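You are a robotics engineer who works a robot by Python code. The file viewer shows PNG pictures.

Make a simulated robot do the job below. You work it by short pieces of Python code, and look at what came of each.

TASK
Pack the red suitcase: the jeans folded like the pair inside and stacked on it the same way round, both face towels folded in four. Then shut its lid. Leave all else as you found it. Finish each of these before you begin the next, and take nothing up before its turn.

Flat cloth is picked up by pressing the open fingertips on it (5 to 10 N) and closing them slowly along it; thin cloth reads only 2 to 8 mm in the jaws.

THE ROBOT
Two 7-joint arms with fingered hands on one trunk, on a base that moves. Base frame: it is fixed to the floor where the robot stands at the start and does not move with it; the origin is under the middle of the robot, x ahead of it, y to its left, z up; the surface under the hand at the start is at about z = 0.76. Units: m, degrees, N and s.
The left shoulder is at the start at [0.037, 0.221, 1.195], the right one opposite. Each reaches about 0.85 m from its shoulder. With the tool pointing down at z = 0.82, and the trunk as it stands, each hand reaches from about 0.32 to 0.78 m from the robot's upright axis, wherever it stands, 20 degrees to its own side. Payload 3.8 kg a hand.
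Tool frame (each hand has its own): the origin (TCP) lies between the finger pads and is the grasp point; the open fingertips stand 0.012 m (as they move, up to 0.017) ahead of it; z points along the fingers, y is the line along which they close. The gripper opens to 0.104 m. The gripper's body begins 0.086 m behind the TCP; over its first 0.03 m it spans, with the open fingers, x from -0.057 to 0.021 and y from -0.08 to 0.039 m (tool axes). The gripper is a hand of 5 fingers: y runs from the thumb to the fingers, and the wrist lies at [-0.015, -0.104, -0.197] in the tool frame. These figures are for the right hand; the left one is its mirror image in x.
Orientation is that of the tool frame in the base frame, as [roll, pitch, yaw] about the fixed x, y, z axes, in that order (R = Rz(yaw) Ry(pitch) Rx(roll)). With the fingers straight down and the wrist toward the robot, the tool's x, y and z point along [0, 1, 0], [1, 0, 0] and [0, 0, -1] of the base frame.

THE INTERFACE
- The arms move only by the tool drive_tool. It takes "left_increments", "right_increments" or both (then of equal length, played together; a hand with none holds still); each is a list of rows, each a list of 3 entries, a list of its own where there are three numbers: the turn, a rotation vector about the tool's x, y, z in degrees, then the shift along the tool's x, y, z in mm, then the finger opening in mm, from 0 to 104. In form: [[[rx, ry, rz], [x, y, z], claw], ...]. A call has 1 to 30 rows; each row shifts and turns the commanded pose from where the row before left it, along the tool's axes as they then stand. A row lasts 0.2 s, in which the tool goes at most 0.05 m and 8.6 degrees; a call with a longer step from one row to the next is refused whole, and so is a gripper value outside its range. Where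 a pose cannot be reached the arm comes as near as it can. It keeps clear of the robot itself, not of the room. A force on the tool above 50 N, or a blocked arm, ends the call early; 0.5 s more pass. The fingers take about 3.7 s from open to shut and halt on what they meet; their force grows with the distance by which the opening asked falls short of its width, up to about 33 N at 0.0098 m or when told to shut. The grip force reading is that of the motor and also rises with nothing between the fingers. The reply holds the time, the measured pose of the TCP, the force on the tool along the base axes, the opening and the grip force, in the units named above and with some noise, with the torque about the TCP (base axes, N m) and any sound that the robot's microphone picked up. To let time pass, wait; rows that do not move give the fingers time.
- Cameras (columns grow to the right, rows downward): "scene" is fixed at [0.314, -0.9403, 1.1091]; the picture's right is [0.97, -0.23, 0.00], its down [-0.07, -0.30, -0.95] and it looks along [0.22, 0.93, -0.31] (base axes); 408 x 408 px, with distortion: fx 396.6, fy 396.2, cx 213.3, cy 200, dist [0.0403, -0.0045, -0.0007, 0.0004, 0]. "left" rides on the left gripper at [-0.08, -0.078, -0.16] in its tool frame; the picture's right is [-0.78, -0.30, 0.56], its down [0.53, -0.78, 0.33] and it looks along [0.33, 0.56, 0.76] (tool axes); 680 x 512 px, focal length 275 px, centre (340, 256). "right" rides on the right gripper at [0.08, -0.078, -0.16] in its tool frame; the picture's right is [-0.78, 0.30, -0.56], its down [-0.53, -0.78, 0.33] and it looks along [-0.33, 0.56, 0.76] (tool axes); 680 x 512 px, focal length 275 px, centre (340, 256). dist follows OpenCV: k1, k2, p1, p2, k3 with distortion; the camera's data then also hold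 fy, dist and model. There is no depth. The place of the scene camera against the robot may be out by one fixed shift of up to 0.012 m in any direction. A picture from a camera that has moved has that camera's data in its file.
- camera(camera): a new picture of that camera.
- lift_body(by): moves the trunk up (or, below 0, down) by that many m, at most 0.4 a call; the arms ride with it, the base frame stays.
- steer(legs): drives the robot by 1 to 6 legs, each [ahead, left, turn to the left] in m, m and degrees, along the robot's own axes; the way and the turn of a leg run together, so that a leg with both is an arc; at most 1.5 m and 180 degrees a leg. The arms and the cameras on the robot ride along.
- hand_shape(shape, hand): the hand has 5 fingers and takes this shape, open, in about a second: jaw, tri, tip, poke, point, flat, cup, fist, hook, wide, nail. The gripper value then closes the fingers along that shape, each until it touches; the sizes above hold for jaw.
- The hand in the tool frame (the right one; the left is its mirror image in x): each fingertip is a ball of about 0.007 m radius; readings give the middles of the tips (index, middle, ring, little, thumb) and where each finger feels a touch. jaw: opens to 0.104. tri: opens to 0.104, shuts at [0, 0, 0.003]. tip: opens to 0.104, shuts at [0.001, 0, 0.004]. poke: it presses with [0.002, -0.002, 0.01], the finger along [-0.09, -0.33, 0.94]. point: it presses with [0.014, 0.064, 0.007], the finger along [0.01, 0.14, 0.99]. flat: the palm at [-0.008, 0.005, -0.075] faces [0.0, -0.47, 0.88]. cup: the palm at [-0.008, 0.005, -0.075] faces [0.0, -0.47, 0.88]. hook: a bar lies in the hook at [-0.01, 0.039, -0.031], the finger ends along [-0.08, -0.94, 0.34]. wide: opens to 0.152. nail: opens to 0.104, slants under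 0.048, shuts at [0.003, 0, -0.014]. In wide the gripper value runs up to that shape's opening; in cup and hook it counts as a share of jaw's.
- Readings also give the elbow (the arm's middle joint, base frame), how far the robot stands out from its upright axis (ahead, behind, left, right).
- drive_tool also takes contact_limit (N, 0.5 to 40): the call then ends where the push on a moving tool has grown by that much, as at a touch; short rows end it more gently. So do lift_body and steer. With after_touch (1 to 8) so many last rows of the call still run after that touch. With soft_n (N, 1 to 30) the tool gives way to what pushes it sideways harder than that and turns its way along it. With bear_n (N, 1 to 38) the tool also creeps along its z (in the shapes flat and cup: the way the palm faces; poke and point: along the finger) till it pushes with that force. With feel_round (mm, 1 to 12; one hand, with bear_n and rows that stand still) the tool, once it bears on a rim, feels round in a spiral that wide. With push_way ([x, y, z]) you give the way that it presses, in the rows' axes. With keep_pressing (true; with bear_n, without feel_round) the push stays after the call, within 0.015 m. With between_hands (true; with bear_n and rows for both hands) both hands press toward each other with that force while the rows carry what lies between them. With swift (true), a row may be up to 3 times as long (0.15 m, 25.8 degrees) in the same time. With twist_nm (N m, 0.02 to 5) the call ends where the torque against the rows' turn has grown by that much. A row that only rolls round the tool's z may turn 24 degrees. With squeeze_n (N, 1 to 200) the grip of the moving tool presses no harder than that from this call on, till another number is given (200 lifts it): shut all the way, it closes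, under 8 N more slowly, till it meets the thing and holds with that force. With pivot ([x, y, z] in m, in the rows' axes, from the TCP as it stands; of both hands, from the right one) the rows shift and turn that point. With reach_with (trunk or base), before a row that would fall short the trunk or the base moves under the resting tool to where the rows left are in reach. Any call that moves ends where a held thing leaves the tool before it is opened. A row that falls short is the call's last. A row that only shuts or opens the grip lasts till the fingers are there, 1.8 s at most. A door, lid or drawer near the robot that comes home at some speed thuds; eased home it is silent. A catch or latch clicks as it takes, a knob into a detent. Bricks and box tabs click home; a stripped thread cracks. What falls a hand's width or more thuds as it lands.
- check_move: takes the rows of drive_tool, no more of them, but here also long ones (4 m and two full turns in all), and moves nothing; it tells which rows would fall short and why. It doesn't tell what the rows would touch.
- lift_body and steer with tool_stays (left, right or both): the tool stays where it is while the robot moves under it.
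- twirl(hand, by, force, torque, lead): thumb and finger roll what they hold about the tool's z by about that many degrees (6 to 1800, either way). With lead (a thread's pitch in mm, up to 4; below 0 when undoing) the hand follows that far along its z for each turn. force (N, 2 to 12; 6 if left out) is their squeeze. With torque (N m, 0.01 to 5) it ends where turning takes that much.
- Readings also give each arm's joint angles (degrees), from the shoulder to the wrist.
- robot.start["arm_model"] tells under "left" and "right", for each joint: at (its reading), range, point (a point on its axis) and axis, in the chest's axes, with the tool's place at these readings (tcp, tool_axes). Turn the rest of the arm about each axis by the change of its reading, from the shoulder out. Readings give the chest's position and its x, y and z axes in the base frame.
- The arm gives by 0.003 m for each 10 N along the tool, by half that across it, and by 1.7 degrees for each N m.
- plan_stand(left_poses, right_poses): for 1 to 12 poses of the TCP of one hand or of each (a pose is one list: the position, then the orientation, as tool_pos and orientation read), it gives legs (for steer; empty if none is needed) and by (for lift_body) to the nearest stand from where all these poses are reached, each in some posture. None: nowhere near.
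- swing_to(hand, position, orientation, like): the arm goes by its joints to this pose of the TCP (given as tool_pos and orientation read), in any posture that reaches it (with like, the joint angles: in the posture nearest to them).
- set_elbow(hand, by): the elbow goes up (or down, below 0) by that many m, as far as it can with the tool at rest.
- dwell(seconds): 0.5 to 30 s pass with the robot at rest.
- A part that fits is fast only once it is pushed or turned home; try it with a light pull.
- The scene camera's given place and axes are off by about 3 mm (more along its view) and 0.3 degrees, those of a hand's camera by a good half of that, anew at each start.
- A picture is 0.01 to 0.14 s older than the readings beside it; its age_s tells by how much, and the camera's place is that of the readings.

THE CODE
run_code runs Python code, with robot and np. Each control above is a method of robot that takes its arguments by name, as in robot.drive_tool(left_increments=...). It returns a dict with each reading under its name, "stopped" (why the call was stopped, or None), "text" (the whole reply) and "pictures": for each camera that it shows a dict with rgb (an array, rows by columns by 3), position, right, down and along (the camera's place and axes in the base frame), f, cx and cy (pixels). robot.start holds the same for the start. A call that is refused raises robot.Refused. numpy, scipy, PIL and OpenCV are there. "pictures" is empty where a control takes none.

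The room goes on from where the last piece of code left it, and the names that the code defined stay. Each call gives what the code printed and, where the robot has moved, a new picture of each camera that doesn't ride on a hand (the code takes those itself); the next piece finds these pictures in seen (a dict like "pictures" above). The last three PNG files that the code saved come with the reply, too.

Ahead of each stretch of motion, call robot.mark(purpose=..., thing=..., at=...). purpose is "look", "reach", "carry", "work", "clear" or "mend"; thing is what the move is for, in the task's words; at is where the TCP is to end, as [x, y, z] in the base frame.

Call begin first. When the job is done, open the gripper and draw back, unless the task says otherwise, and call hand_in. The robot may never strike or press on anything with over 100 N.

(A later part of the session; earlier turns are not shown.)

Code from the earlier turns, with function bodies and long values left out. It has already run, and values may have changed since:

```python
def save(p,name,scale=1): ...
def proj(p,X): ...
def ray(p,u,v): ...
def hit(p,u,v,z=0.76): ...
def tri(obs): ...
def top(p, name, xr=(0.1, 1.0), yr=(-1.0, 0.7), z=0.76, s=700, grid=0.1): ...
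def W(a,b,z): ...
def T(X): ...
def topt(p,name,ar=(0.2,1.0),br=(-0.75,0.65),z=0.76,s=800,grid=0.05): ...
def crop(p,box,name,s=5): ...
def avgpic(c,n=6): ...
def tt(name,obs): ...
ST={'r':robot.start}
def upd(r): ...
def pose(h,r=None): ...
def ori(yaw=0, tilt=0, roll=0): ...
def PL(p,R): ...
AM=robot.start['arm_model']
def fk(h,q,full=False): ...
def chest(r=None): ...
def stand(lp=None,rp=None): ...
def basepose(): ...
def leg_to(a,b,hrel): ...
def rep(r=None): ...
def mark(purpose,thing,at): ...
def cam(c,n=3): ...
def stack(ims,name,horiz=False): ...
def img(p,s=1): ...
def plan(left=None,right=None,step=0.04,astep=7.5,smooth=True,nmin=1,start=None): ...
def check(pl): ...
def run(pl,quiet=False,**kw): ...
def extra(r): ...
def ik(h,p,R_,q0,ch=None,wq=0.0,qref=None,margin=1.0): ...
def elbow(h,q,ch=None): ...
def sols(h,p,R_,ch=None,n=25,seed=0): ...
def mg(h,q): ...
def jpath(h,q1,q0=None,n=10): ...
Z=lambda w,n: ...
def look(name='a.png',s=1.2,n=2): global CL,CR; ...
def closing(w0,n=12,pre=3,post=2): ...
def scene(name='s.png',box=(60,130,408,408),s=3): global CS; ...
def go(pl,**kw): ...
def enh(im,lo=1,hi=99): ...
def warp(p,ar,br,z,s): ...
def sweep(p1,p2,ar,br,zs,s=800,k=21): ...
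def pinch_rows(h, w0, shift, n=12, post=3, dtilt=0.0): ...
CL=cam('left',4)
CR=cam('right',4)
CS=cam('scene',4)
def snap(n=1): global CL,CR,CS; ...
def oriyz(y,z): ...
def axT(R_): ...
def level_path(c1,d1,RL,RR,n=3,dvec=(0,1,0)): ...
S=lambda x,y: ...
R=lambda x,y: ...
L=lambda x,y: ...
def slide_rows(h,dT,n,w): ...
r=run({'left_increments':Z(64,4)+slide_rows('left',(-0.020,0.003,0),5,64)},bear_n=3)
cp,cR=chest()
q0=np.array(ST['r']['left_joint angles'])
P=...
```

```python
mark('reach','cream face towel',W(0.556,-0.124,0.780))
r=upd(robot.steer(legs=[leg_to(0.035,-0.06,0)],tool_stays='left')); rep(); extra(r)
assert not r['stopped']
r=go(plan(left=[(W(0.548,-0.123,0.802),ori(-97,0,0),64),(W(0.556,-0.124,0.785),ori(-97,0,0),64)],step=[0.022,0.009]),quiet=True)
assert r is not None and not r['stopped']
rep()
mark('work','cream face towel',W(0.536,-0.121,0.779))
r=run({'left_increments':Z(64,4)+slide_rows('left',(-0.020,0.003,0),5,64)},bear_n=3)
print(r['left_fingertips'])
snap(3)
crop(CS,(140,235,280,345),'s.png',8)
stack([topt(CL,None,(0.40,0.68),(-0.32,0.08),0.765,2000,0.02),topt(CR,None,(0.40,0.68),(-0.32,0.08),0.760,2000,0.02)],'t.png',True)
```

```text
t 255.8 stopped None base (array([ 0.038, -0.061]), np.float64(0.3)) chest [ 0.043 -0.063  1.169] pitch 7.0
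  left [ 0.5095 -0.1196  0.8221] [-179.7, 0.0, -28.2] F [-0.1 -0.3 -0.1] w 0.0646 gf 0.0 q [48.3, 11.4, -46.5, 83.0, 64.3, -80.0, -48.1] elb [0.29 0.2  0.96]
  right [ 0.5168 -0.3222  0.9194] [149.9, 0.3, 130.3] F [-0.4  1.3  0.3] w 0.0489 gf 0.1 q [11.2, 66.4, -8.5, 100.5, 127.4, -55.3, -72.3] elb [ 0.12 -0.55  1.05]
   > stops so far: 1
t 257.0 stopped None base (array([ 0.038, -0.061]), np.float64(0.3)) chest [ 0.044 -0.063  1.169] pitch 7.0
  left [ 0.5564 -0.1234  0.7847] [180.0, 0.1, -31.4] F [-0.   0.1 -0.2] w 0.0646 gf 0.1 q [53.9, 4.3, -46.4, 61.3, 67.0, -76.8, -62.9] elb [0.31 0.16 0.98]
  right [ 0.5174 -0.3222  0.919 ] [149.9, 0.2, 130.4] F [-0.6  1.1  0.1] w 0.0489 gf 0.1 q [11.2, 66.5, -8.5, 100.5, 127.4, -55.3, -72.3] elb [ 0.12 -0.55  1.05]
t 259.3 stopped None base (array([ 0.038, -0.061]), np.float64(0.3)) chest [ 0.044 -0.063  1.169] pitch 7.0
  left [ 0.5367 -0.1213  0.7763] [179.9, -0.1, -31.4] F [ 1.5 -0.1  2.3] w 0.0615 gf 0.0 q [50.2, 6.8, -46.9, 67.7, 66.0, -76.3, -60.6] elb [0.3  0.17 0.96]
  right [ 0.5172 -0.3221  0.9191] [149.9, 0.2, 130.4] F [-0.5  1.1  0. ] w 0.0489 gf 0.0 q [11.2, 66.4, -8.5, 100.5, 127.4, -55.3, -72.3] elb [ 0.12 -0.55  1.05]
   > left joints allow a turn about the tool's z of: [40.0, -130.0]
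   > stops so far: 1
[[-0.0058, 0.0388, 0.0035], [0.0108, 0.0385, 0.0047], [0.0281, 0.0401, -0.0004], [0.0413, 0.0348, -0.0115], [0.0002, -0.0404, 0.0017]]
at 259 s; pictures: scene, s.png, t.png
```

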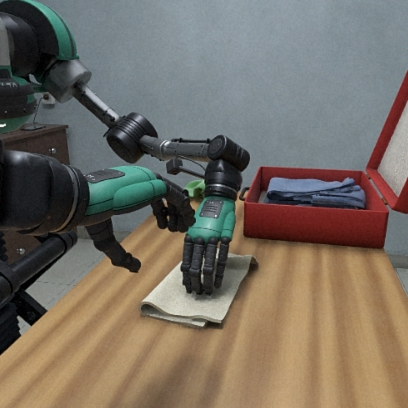

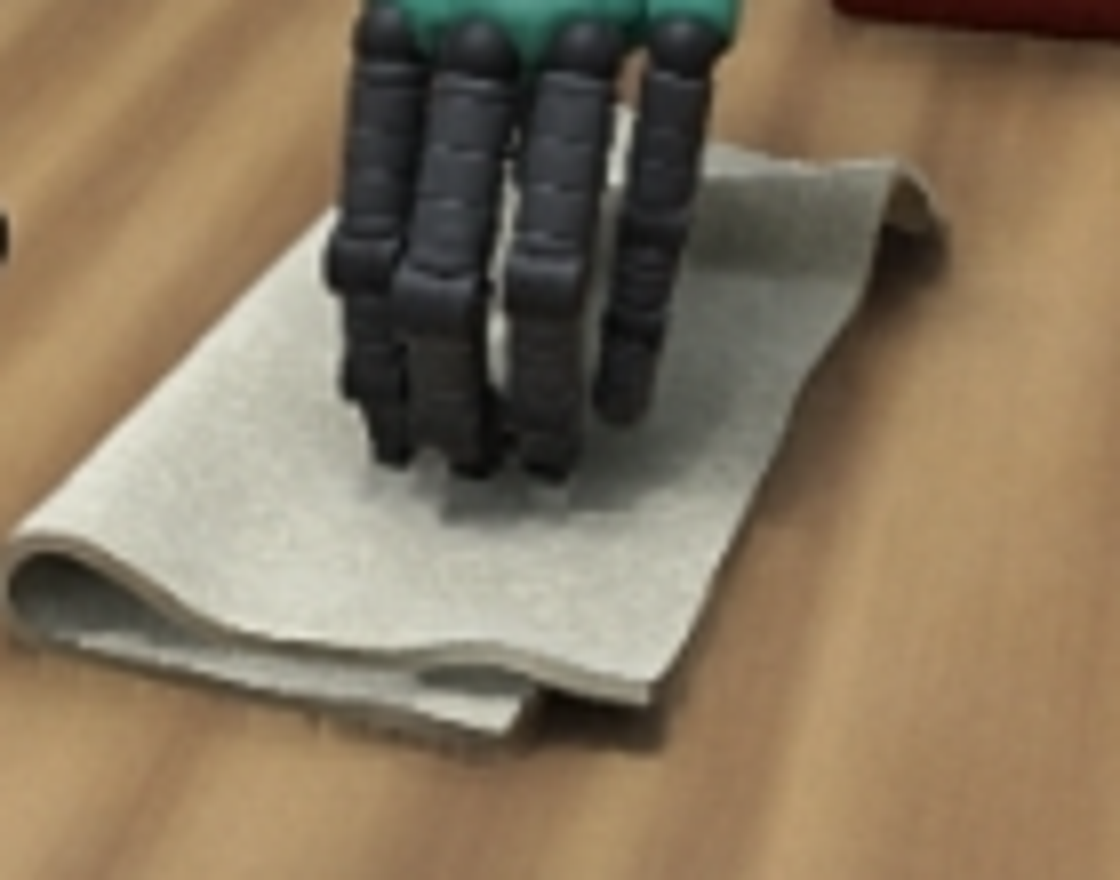

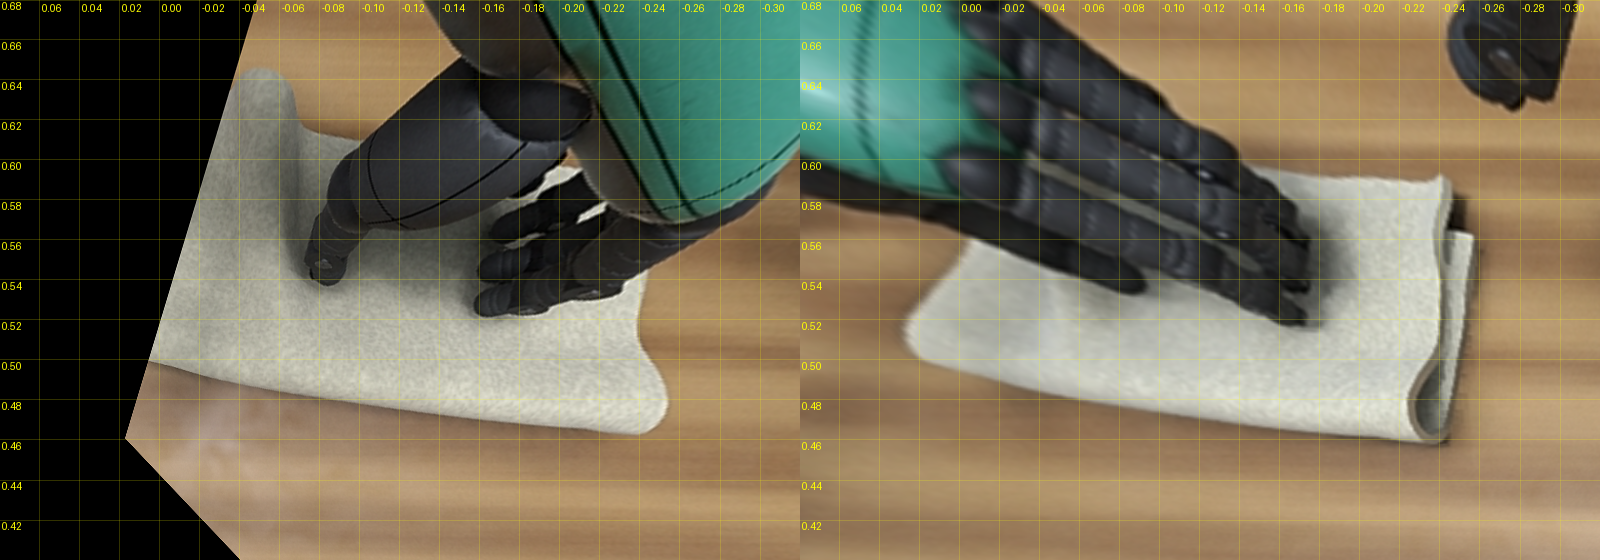

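```python
mark('mend','cream face towel',W(0.472,-0.115,0.782))
RO=ori(-95,0,0)
r=go(plan(left=[(W(0.535,-0.121,0.790),ori(-96.5,0,0),68),(W(0.505,-0.119,0.797),RO,82),(W(0.497,-0.118,0.790),RO,84),(W(0.496,-0.118,0.782),RO,84),(W(0.472,-0.115,0.782),RO,84)],step=[0.007,0.011,0.008,0.004,0.004]))
assert r is not None
snap(3)
crop(CS,(120,235,280,345),'s.png',8)
stack([topt(CL,None,(0.40,0.68),(-0.32,0.08),0.765,2000,0.02),topt(CR,None,(0.40,0.68),(-0.32,0.08),0.760,2000,0.02)],'t.png',True)
```

```text
t 263.1 stopped None base (array([ 0.038, -0.061]), np.float64(0.3)) chest [ 0.044 -0.063  1.169] pitch 7.0
  left [ 0.4719 -0.1141  0.7806] [-180.0, 0.0, -29.6] F [-0.  -0.2  0. ] w 0.0841 gf 0.1 q [40.9, 14.8, -48.0, 88.8, 62.2, -76.8, -49.2] elb [0.26 0.21 0.94]
  right [ 0.5172 -0.3221  0.9192] [149.9, 0.2, 130.4] F [-0.6  1.1  0.1] w 0.0489 gf 0.1 q [11.2, 66.4, -8.5, 100.5, 127.4, -55.3, -72.3] elb [ 0.12 -0.55  1.05]
   > left joints allow a turn about the tool's z of: [130.0, -120.0]
   > stops so far: 1
at 263 s; pictures: scene, s.png, t.png
```

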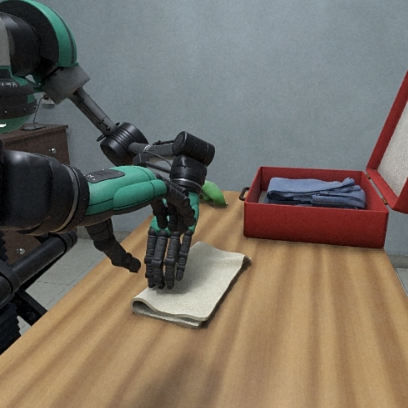

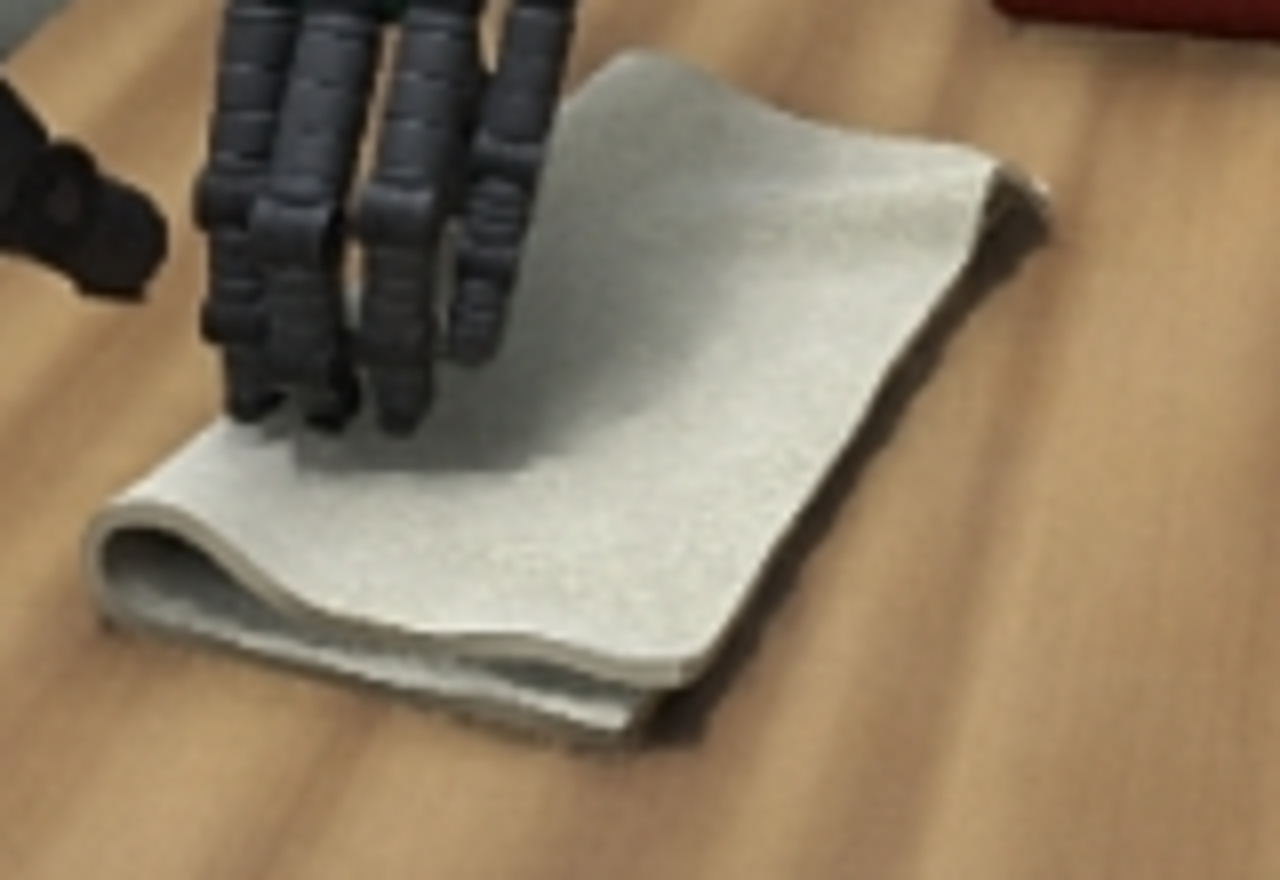

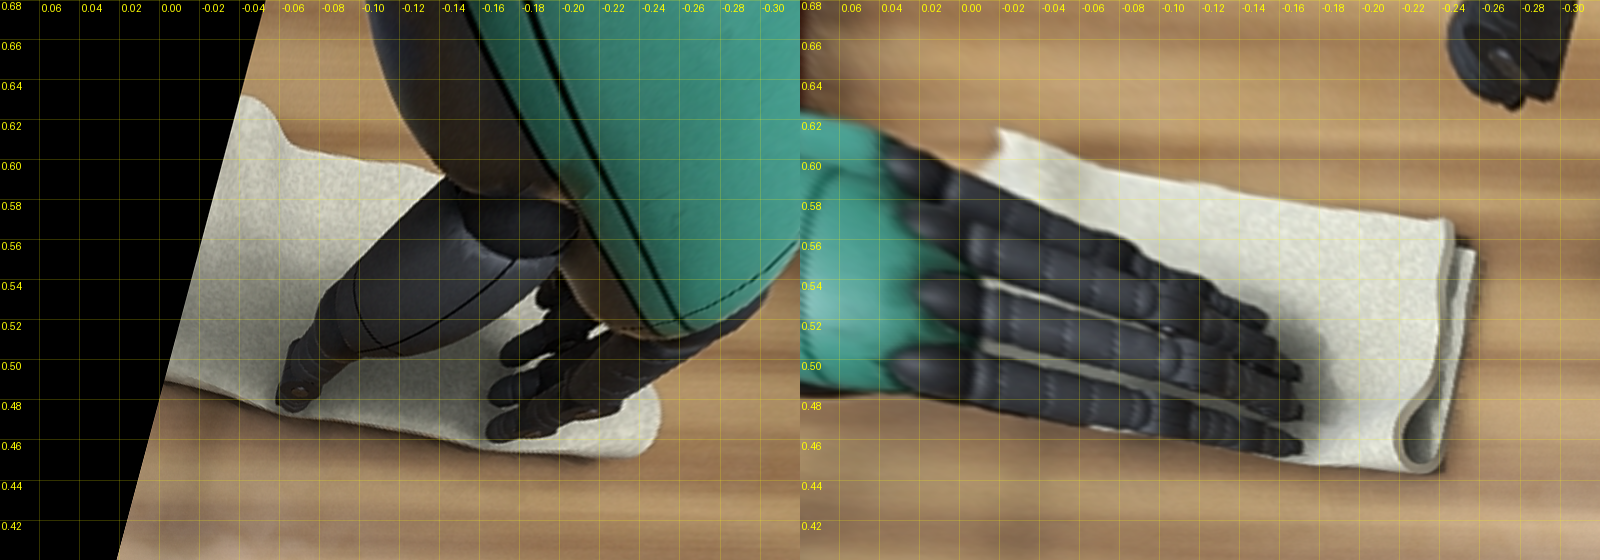

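```python
snap(4)
crop(CS,(120,235,280,345),'s.png',8)
crop(CR,(180,215,360,400),'b.png',6)
crop(CL,(150,190,520,512),'a.png',3)
```

```text
at 263 s; pictures: s.png, b.png, a.png
```

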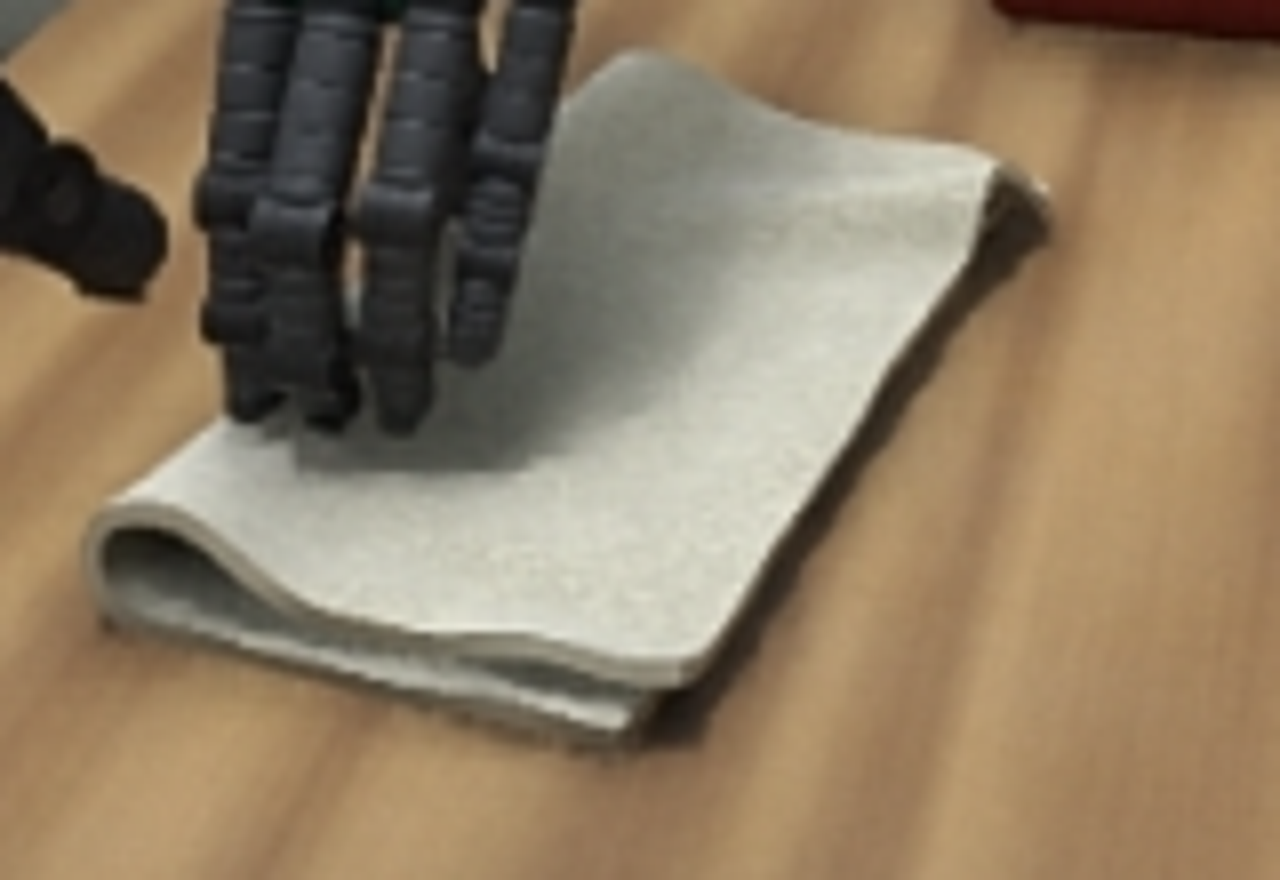

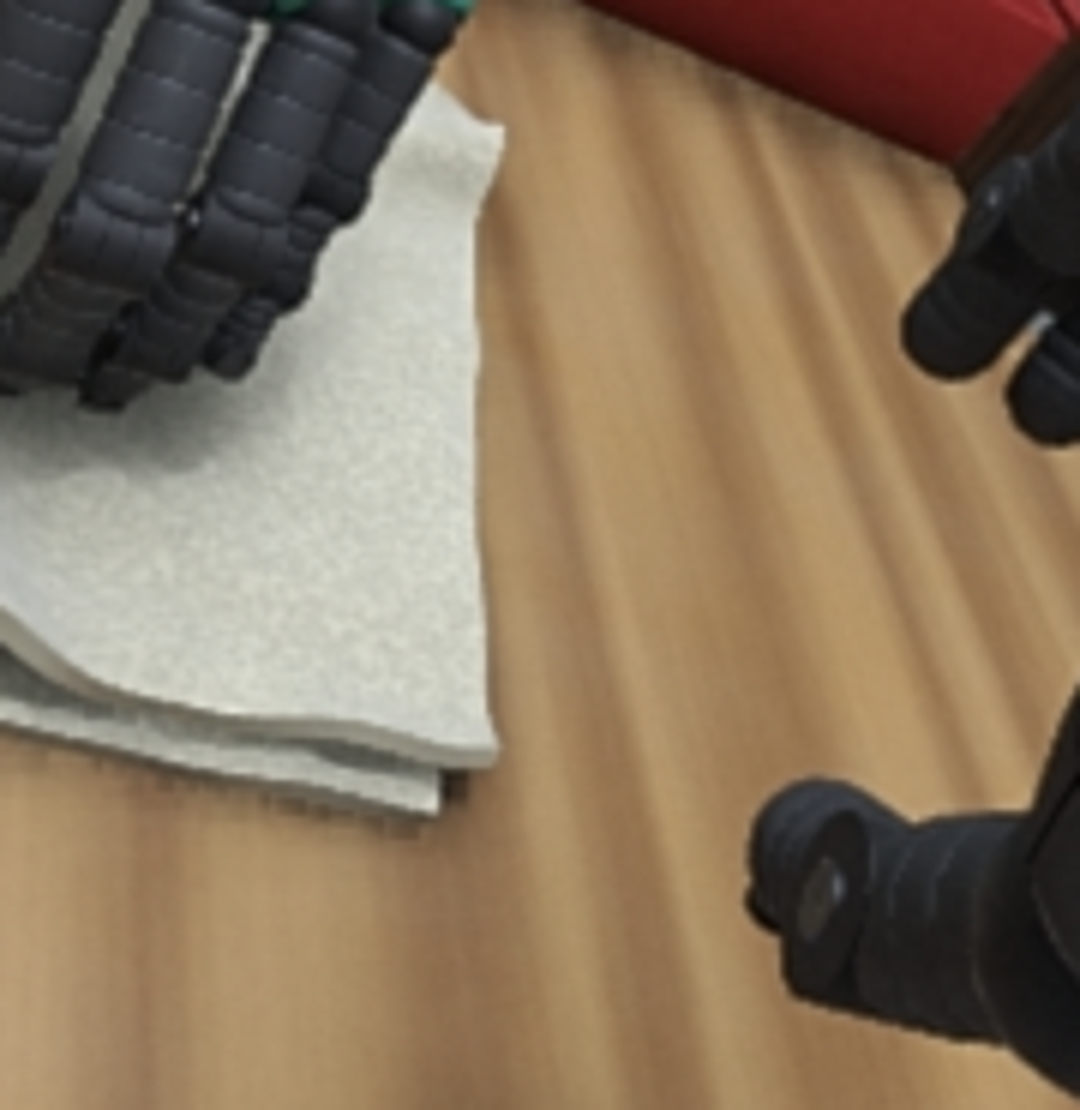

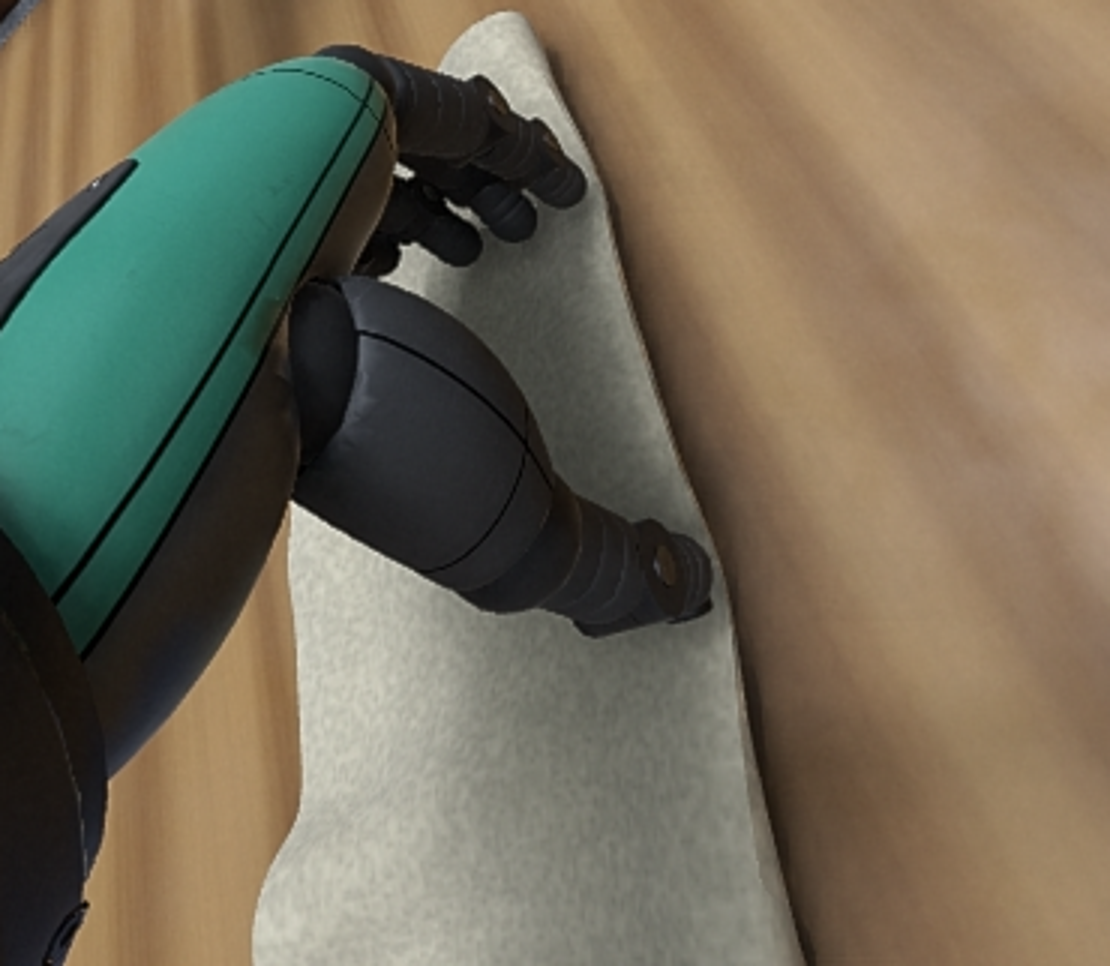

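```python
S=lambda x,y:(CS,120+x/8,235+y/8); R=lambda x,y:(CR,180+x/6,215+y/6); L=lambda x,y:(CL,150+x/3,190+y/3)
tt('bottom R corner',[S(625,730),R(437,812)])
tt('top R corner',[S(688,668),R(497,752)])
tt('top L corner',[S(1045,192),R(502,127)])
tt('loop top R',[S(145,508),L(495,15)])
for n,o,z in [('loop L',S(650,52),0.775),('loop L',S(650,52),0.780),('loop R',S(145,508),0.775),('bottom near R',S(130,625),0.758)]:
    print(n,np.round(T(hit(*o,z)),3))
# how the left hand's told pose compares with the scene and right cameras
p,R_=pose('left');tips=np.array(ST['r']['left_fingertips'])
for t in tips[:3]:
    X=p+R_.apply(t);print(np.round(T(X),3),np.round((proj(CS,X)-[120,235])*8),np.round((proj(CR,X)-[180,215])*6))
```

```text
bottom R corner [ 0.559 -0.254  0.759] [array([-1.4,  2.1]), array([ 1.9, -2.6])]
top R corner [ 0.568 -0.245  0.768] [array([-1.2,  2.1]), array([ 1.7, -2.4])]
top L corner [ 0.612 -0.027  0.764] [array([ 0. , -0.1]), array([-0.1,  0.1])]
loop top R [ 0.457 -0.226  0.779] [array([-1.8,  0. ]), array([-1.5,  2.5])]
loop L [0.505 0.011 0.775]
loop L [ 0.508 -0.     0.78 ]
loop R [ 0.457 -0.219  0.775]
bottom near R [ 0.459 -0.233  0.758]
[ 0.462 -0.162  0.776] [268. 359.] [-38. 285.]
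[ 0.479 -0.164  0.777] [341. 369.] [ 57. 312.]
[ 0.495 -0.165  0.78 ] [415. 368.] [150. 328.]
at 263 s; pictures: none, as the robot has not moved
```

```python
mark('reach','cream face towel',W(0.524,-0.120,0.776))
RO=ori(-100.5,0,0)
r=go(plan(left=[(W(0.476,-0.1155,0.797),ori(-96,0,0),78),(W(0.515,-0.119,0.797),RO,66),(W(0.524,-0.120,0.784),RO,66)],step=[0.008,0.014,0.008]),quiet=True)
assert r is not None and not r['stopped']
mark('work','cream face towel',W(0.524,-0.120,0.775))
r=run({'left_increments':Z(66,4)+pinch_rows('left',66,0.0,18)},bear_n=7)
print(r['left_fingertips'])
look(); crop(cam('scene',3),(120,215,280,345),'s.png',7)
```

```text
t 272.3 stopped None base (array([ 0.038, -0.061]), np.float64(0.3)) chest [ 0.043 -0.063  1.169] pitch 7.0
  left [ 0.5243 -0.1221  0.7749] [179.7, 0.1, -34.8] F [ 0.8 -1.3  7.1] w 0.0138 gf 33.1 q [49.4, 7.2, -47.3, 69.1, 67.1, -77.8, -62.7] elb [0.29 0.17 0.96]
  right [ 0.5169 -0.3223  0.9194] [149.9, 0.3, 130.3] F [-0.7  1.  -0.1] w 0.0489 gf 0.0 q [11.2, 66.4, -8.5, 100.5, 127.4, -55.3, -72.3] elb [ 0.12 -0.55  1.05]
   > left_mean force: [-0.31, -0.32, 5.86]
   > right_mean force: [-0.12, 1.17, -0.03]
   > left joints allow a turn about the tool's z of: [50.0, -130.0]
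   > stops so far: 1
[[-0.007, 0.0162, 0.0037], [0.0103, 0.0155, 0.0029], [0.0275, 0.0125, -0.0002], [0.042, 0.0119, -0.0111], [-0.0018, -0.0056, -0.0002]]
at 272 s; pictures: scene, a.png, s.png
```

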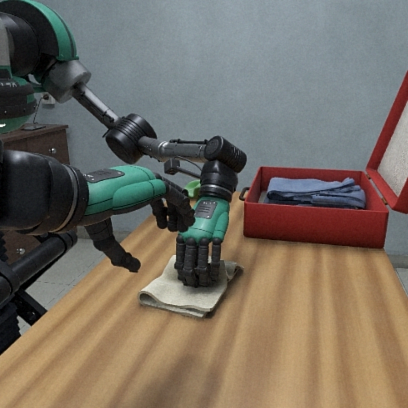

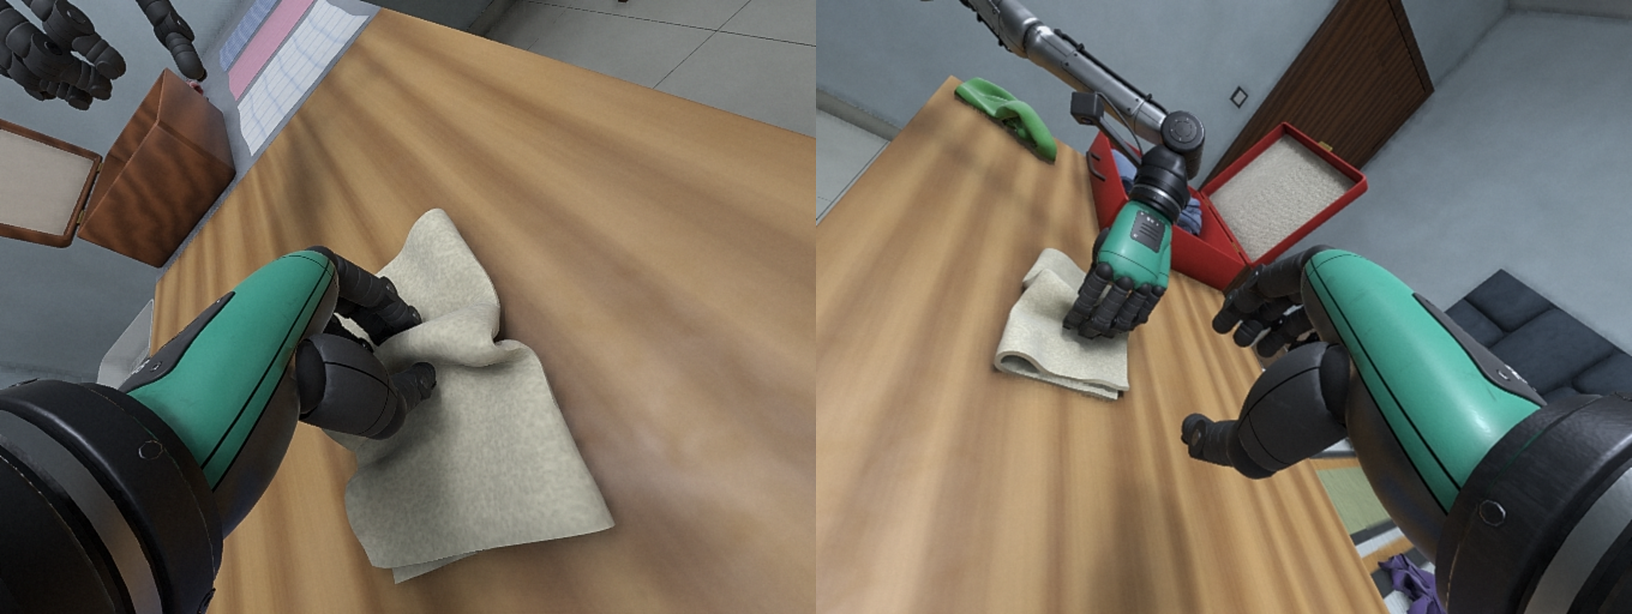

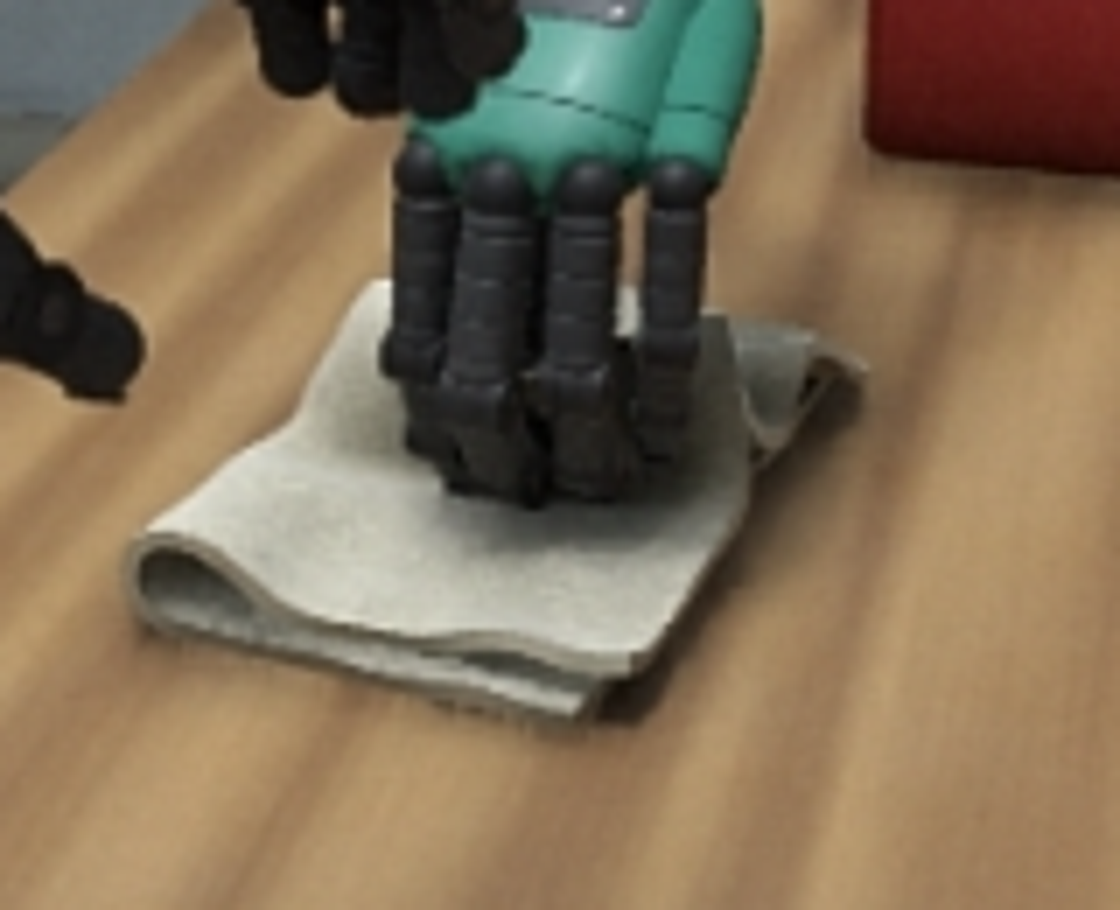

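```python
mark('carry','cream face towel',W(0.66,0.13,0.985))
r=go(plan(left=[(W(0.524,-0.121,0.82),ori(-100,0,0),0),(W(0.528,-0.116,0.90),ori(-92,0,0),0),(W(0.57,-0.02,0.975),ori(-45,5,0),0),(W(0.66,0.13,0.985),ori(0,10,0),0)],step=[0.012,0.02,0.025,0.028]))
assert r is not None
look(); crop(cam('scene',3),(180,80,400,260),'s.png',6)
```

```text
t 277.6 stopped None base (array([ 0.038, -0.061]), np.float64(0.3)) chest [ 0.044 -0.063  1.169] pitch 7.0
  left [0.6607 0.1303 0.9817] [169.9, -0.2, 65.1] F [-0.  -0.2 -0.9] w 0.0046 gf 32.8 q [50.0, 29.0, -27.0, 100.9, 23.9, -83.2, 28.3] elb [0.28 0.29 0.99]
  right [ 0.5172 -0.3221  0.9191] [149.9, 0.2, 130.4] F [-0.5  0.8 -0.1] w 0.0489 gf 0.0 q [11.2, 66.5, -8.5, 100.5, 127.5, -55.2, -72.3] elb [ 0.12 -0.55  1.05]
   > left joints allow a turn about the tool's z of: [130.0, -110.0]
   > stops so far: 1
at 279 s; pictures: scene, a.png, s.png
```

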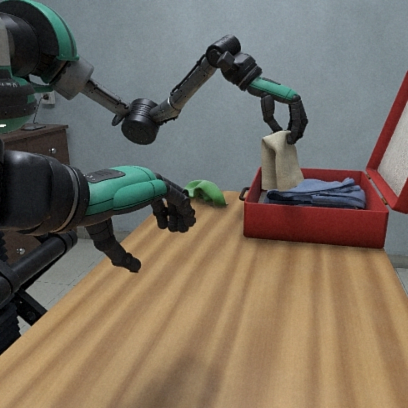

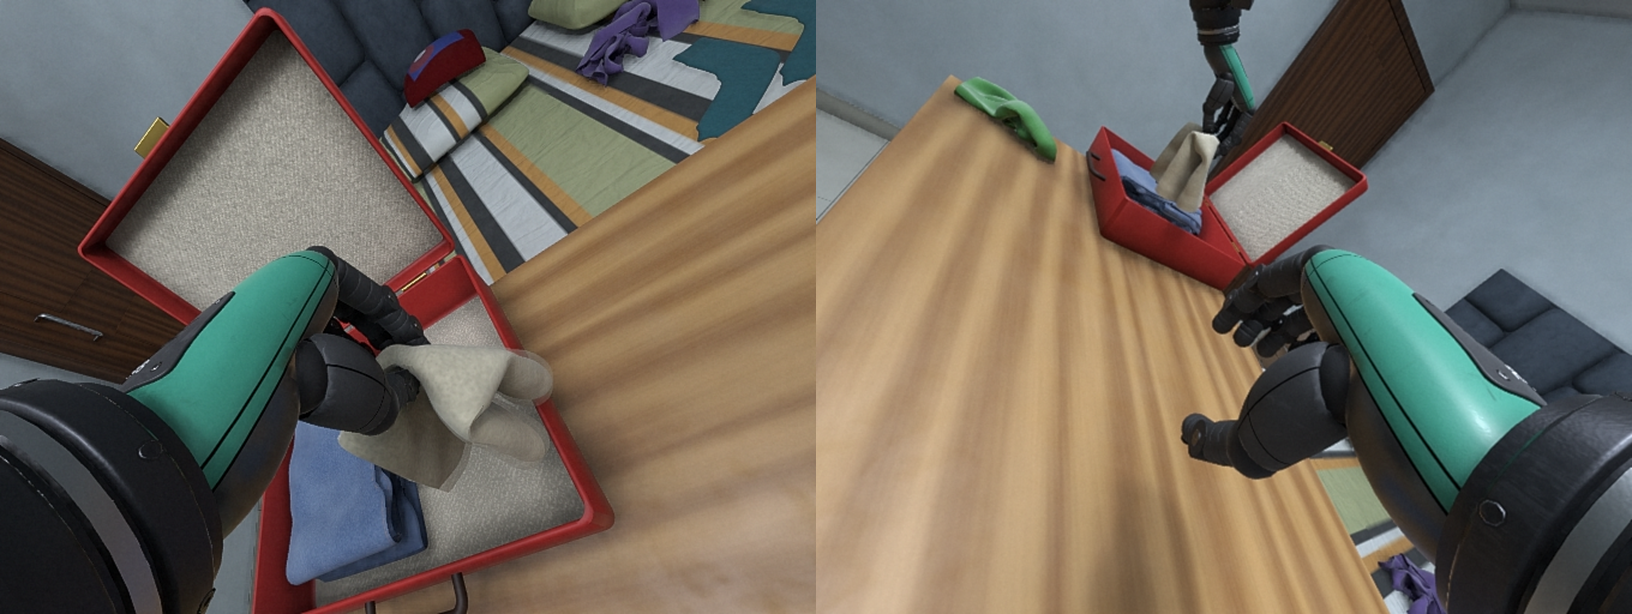

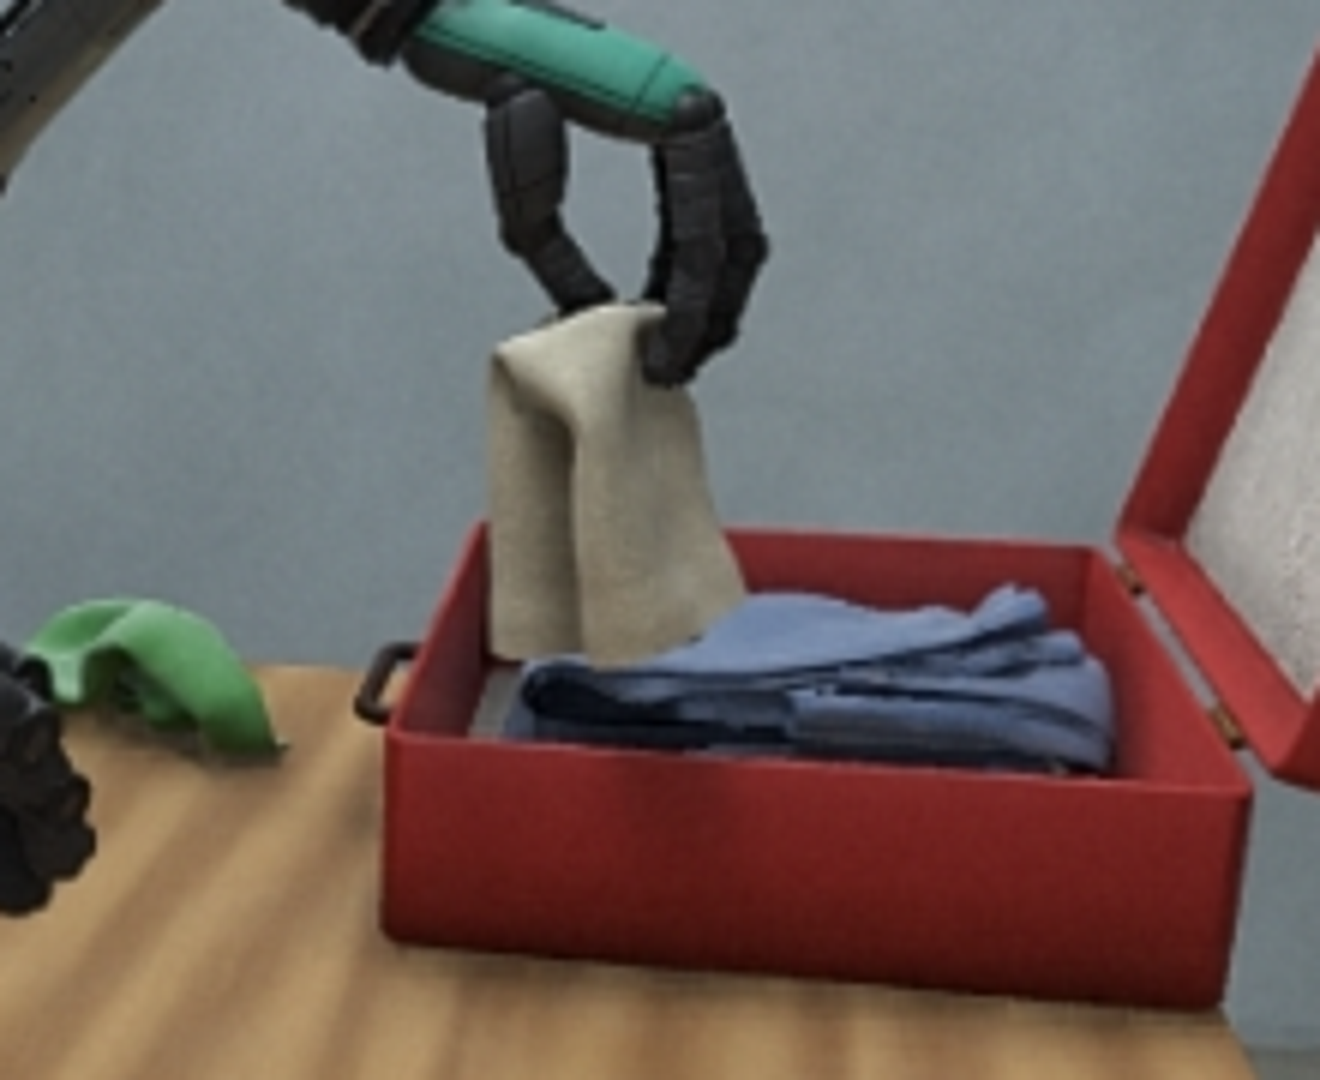

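```python
snap(3)
crop(CL,(230,230,520,470),'a.png',4)
crop(CR,(250,70,380,220),'b.png',8)
crop(CS,(245,110,325,210),'s.png',10)
print(ST['r']['left_fingertips'])
```

```text
[[-0.0053, 0.0105, 0.0044], [0.0125, 0.0162, 0.0052], [0.0281, 0.0088, 0.0019], [0.0436, 0.0082, -0.0114], [0.0087, -0.0039, -0.0005]]
at 280 s; pictures: a.png, b.png, s.png
```

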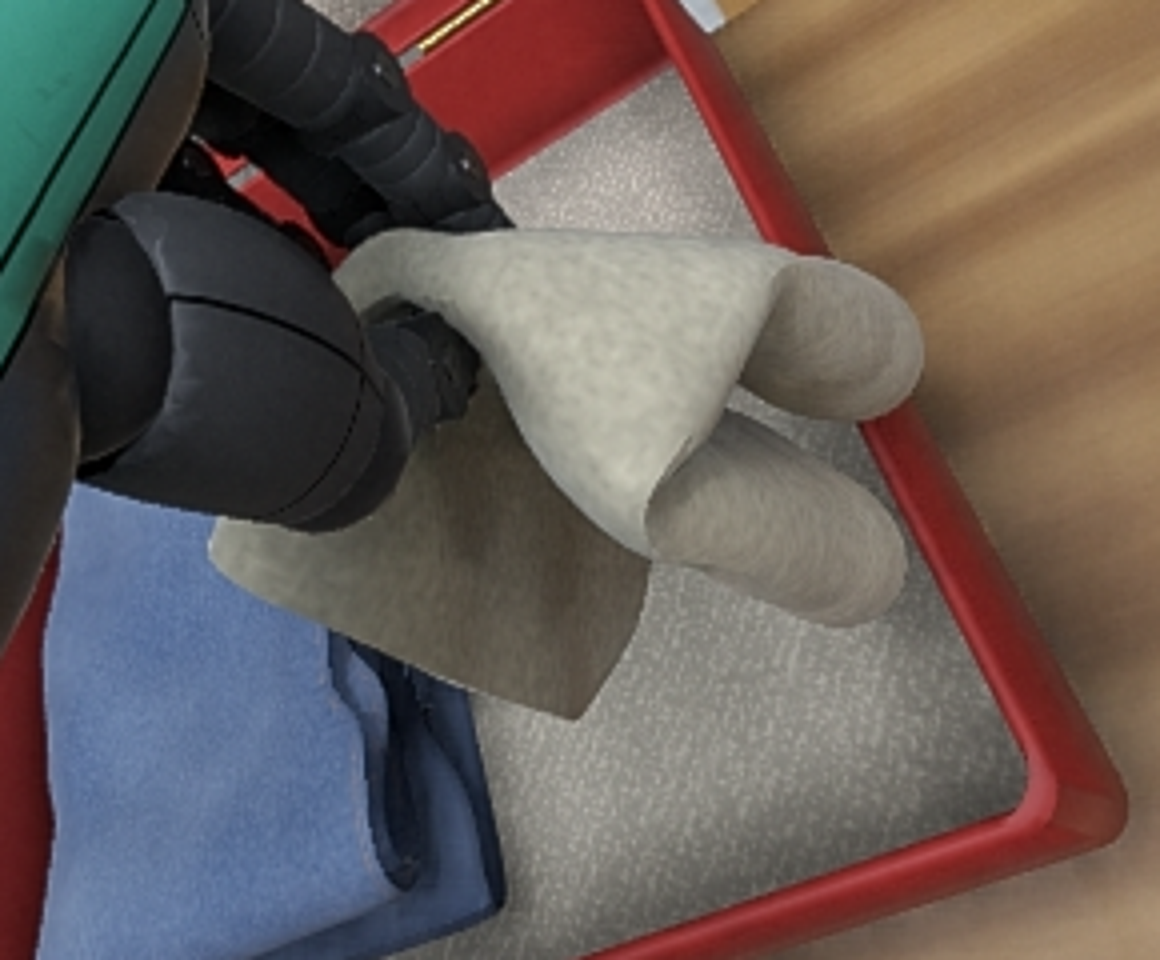

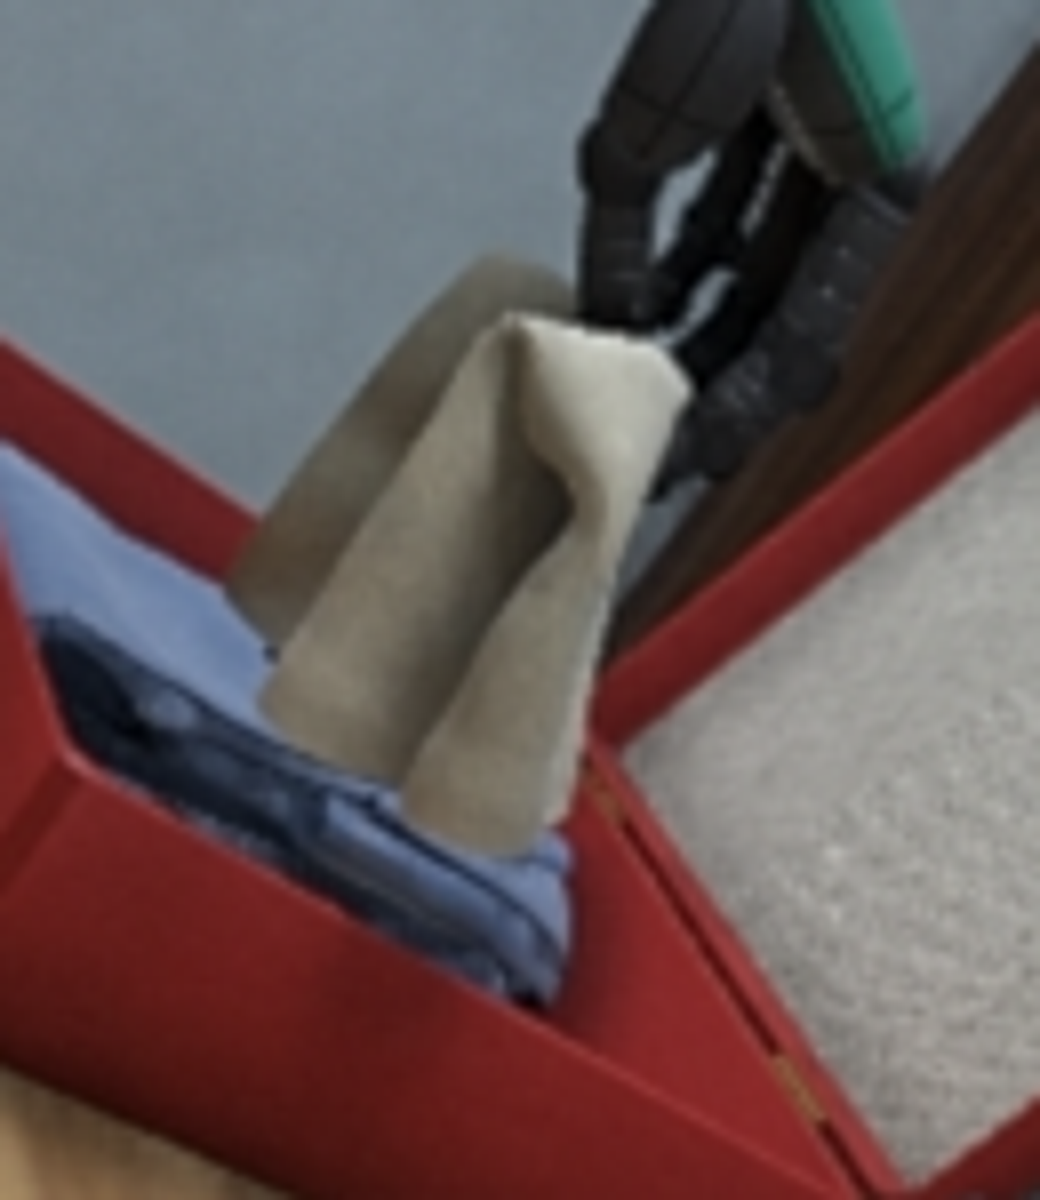

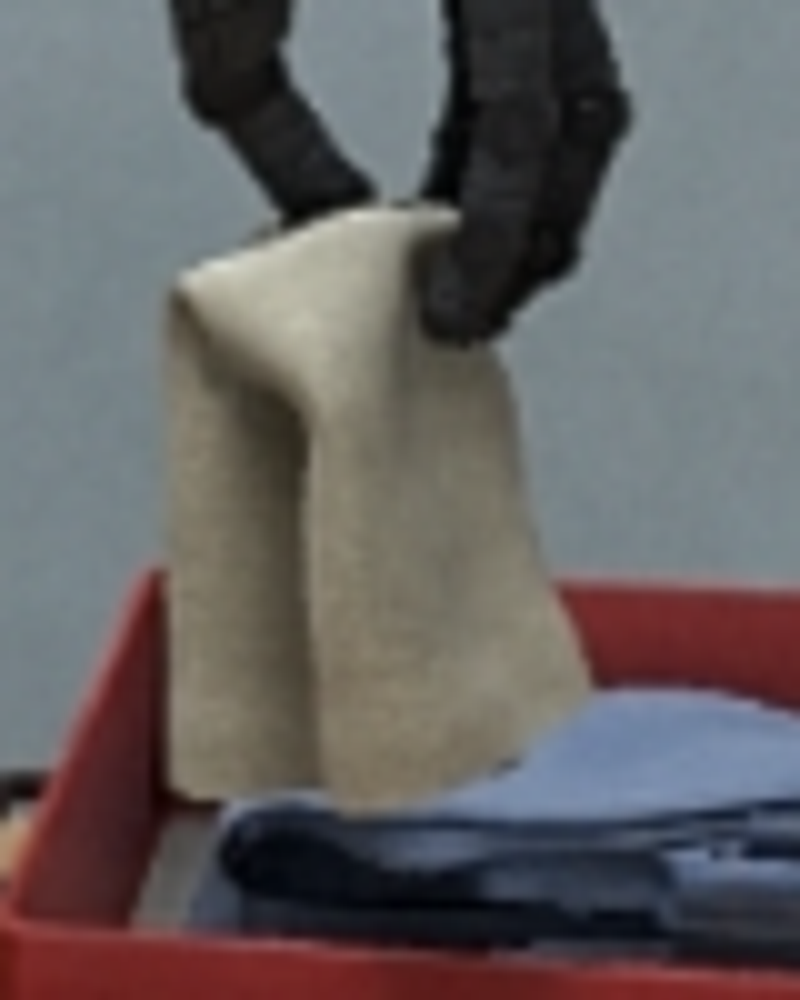

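```python
S=lambda x,y:(CS,245+x/10,110+y/10); R=lambda x,y:(CR,250+x/8,70+y/8); L=lambda x,y:(CL,230+x/4,230+y/4)
tt('cone tip',[S(178,285),R(510,318),L(650,540)])
tt('cone tip2',[S(318,410),R(595,520),L(775,275)])
tt('open bottom corner',[R(228,592),L(577,718)])
tt('open top',[R(490,255),L(212,548)])
tt('thumb tube bottom',[S(215,798),R(300,750),L(880,600)])
tt('finger tube bottom',[S(370,812),R(490,852),L(922,350)])
X=hit(*S(595,690),0.87);print(np.round(T(X),3), np.round(T(hit(*S(595,690),0.86)),3))
topt(CL,'t.png',(0.52,0.92),(0.05,0.50),0.765,2000,0.02);
```

```text
cone tip [0.616 0.112 0.976] [array([-0.2, -0.1]), array([-1.1, -0.4]), array([-0.6, -4.5])]
cone tip2 [0.65  0.083 0.957] [array([ 0.9, -0.3]), array([-0.1, -0.3]), array([2. , 1.8])]
open bottom corner [0.628 0.19  0.867] [array([-0.9, -0.6]), array([ 0. , -2.7])]
open top [0.644 0.196 0.98 ] [array([1. , 0.6]), array([-0.2,  3.5])]
thumb tube bottom [0.629 0.111 0.864] [array([0.2, 0.5]), array([-2.5, -2. ]), array([-0.4, -7. ])]
finger tube bottom [0.667 0.074 0.876] [array([ 2.1, -0.5]), array([-3.7, -1.7]), array([ 2.2, -5.3])]
[0.711 0.2   0.87 ] [0.712 0.239 0.86 ]
at 280 s; pictures: t.png
```

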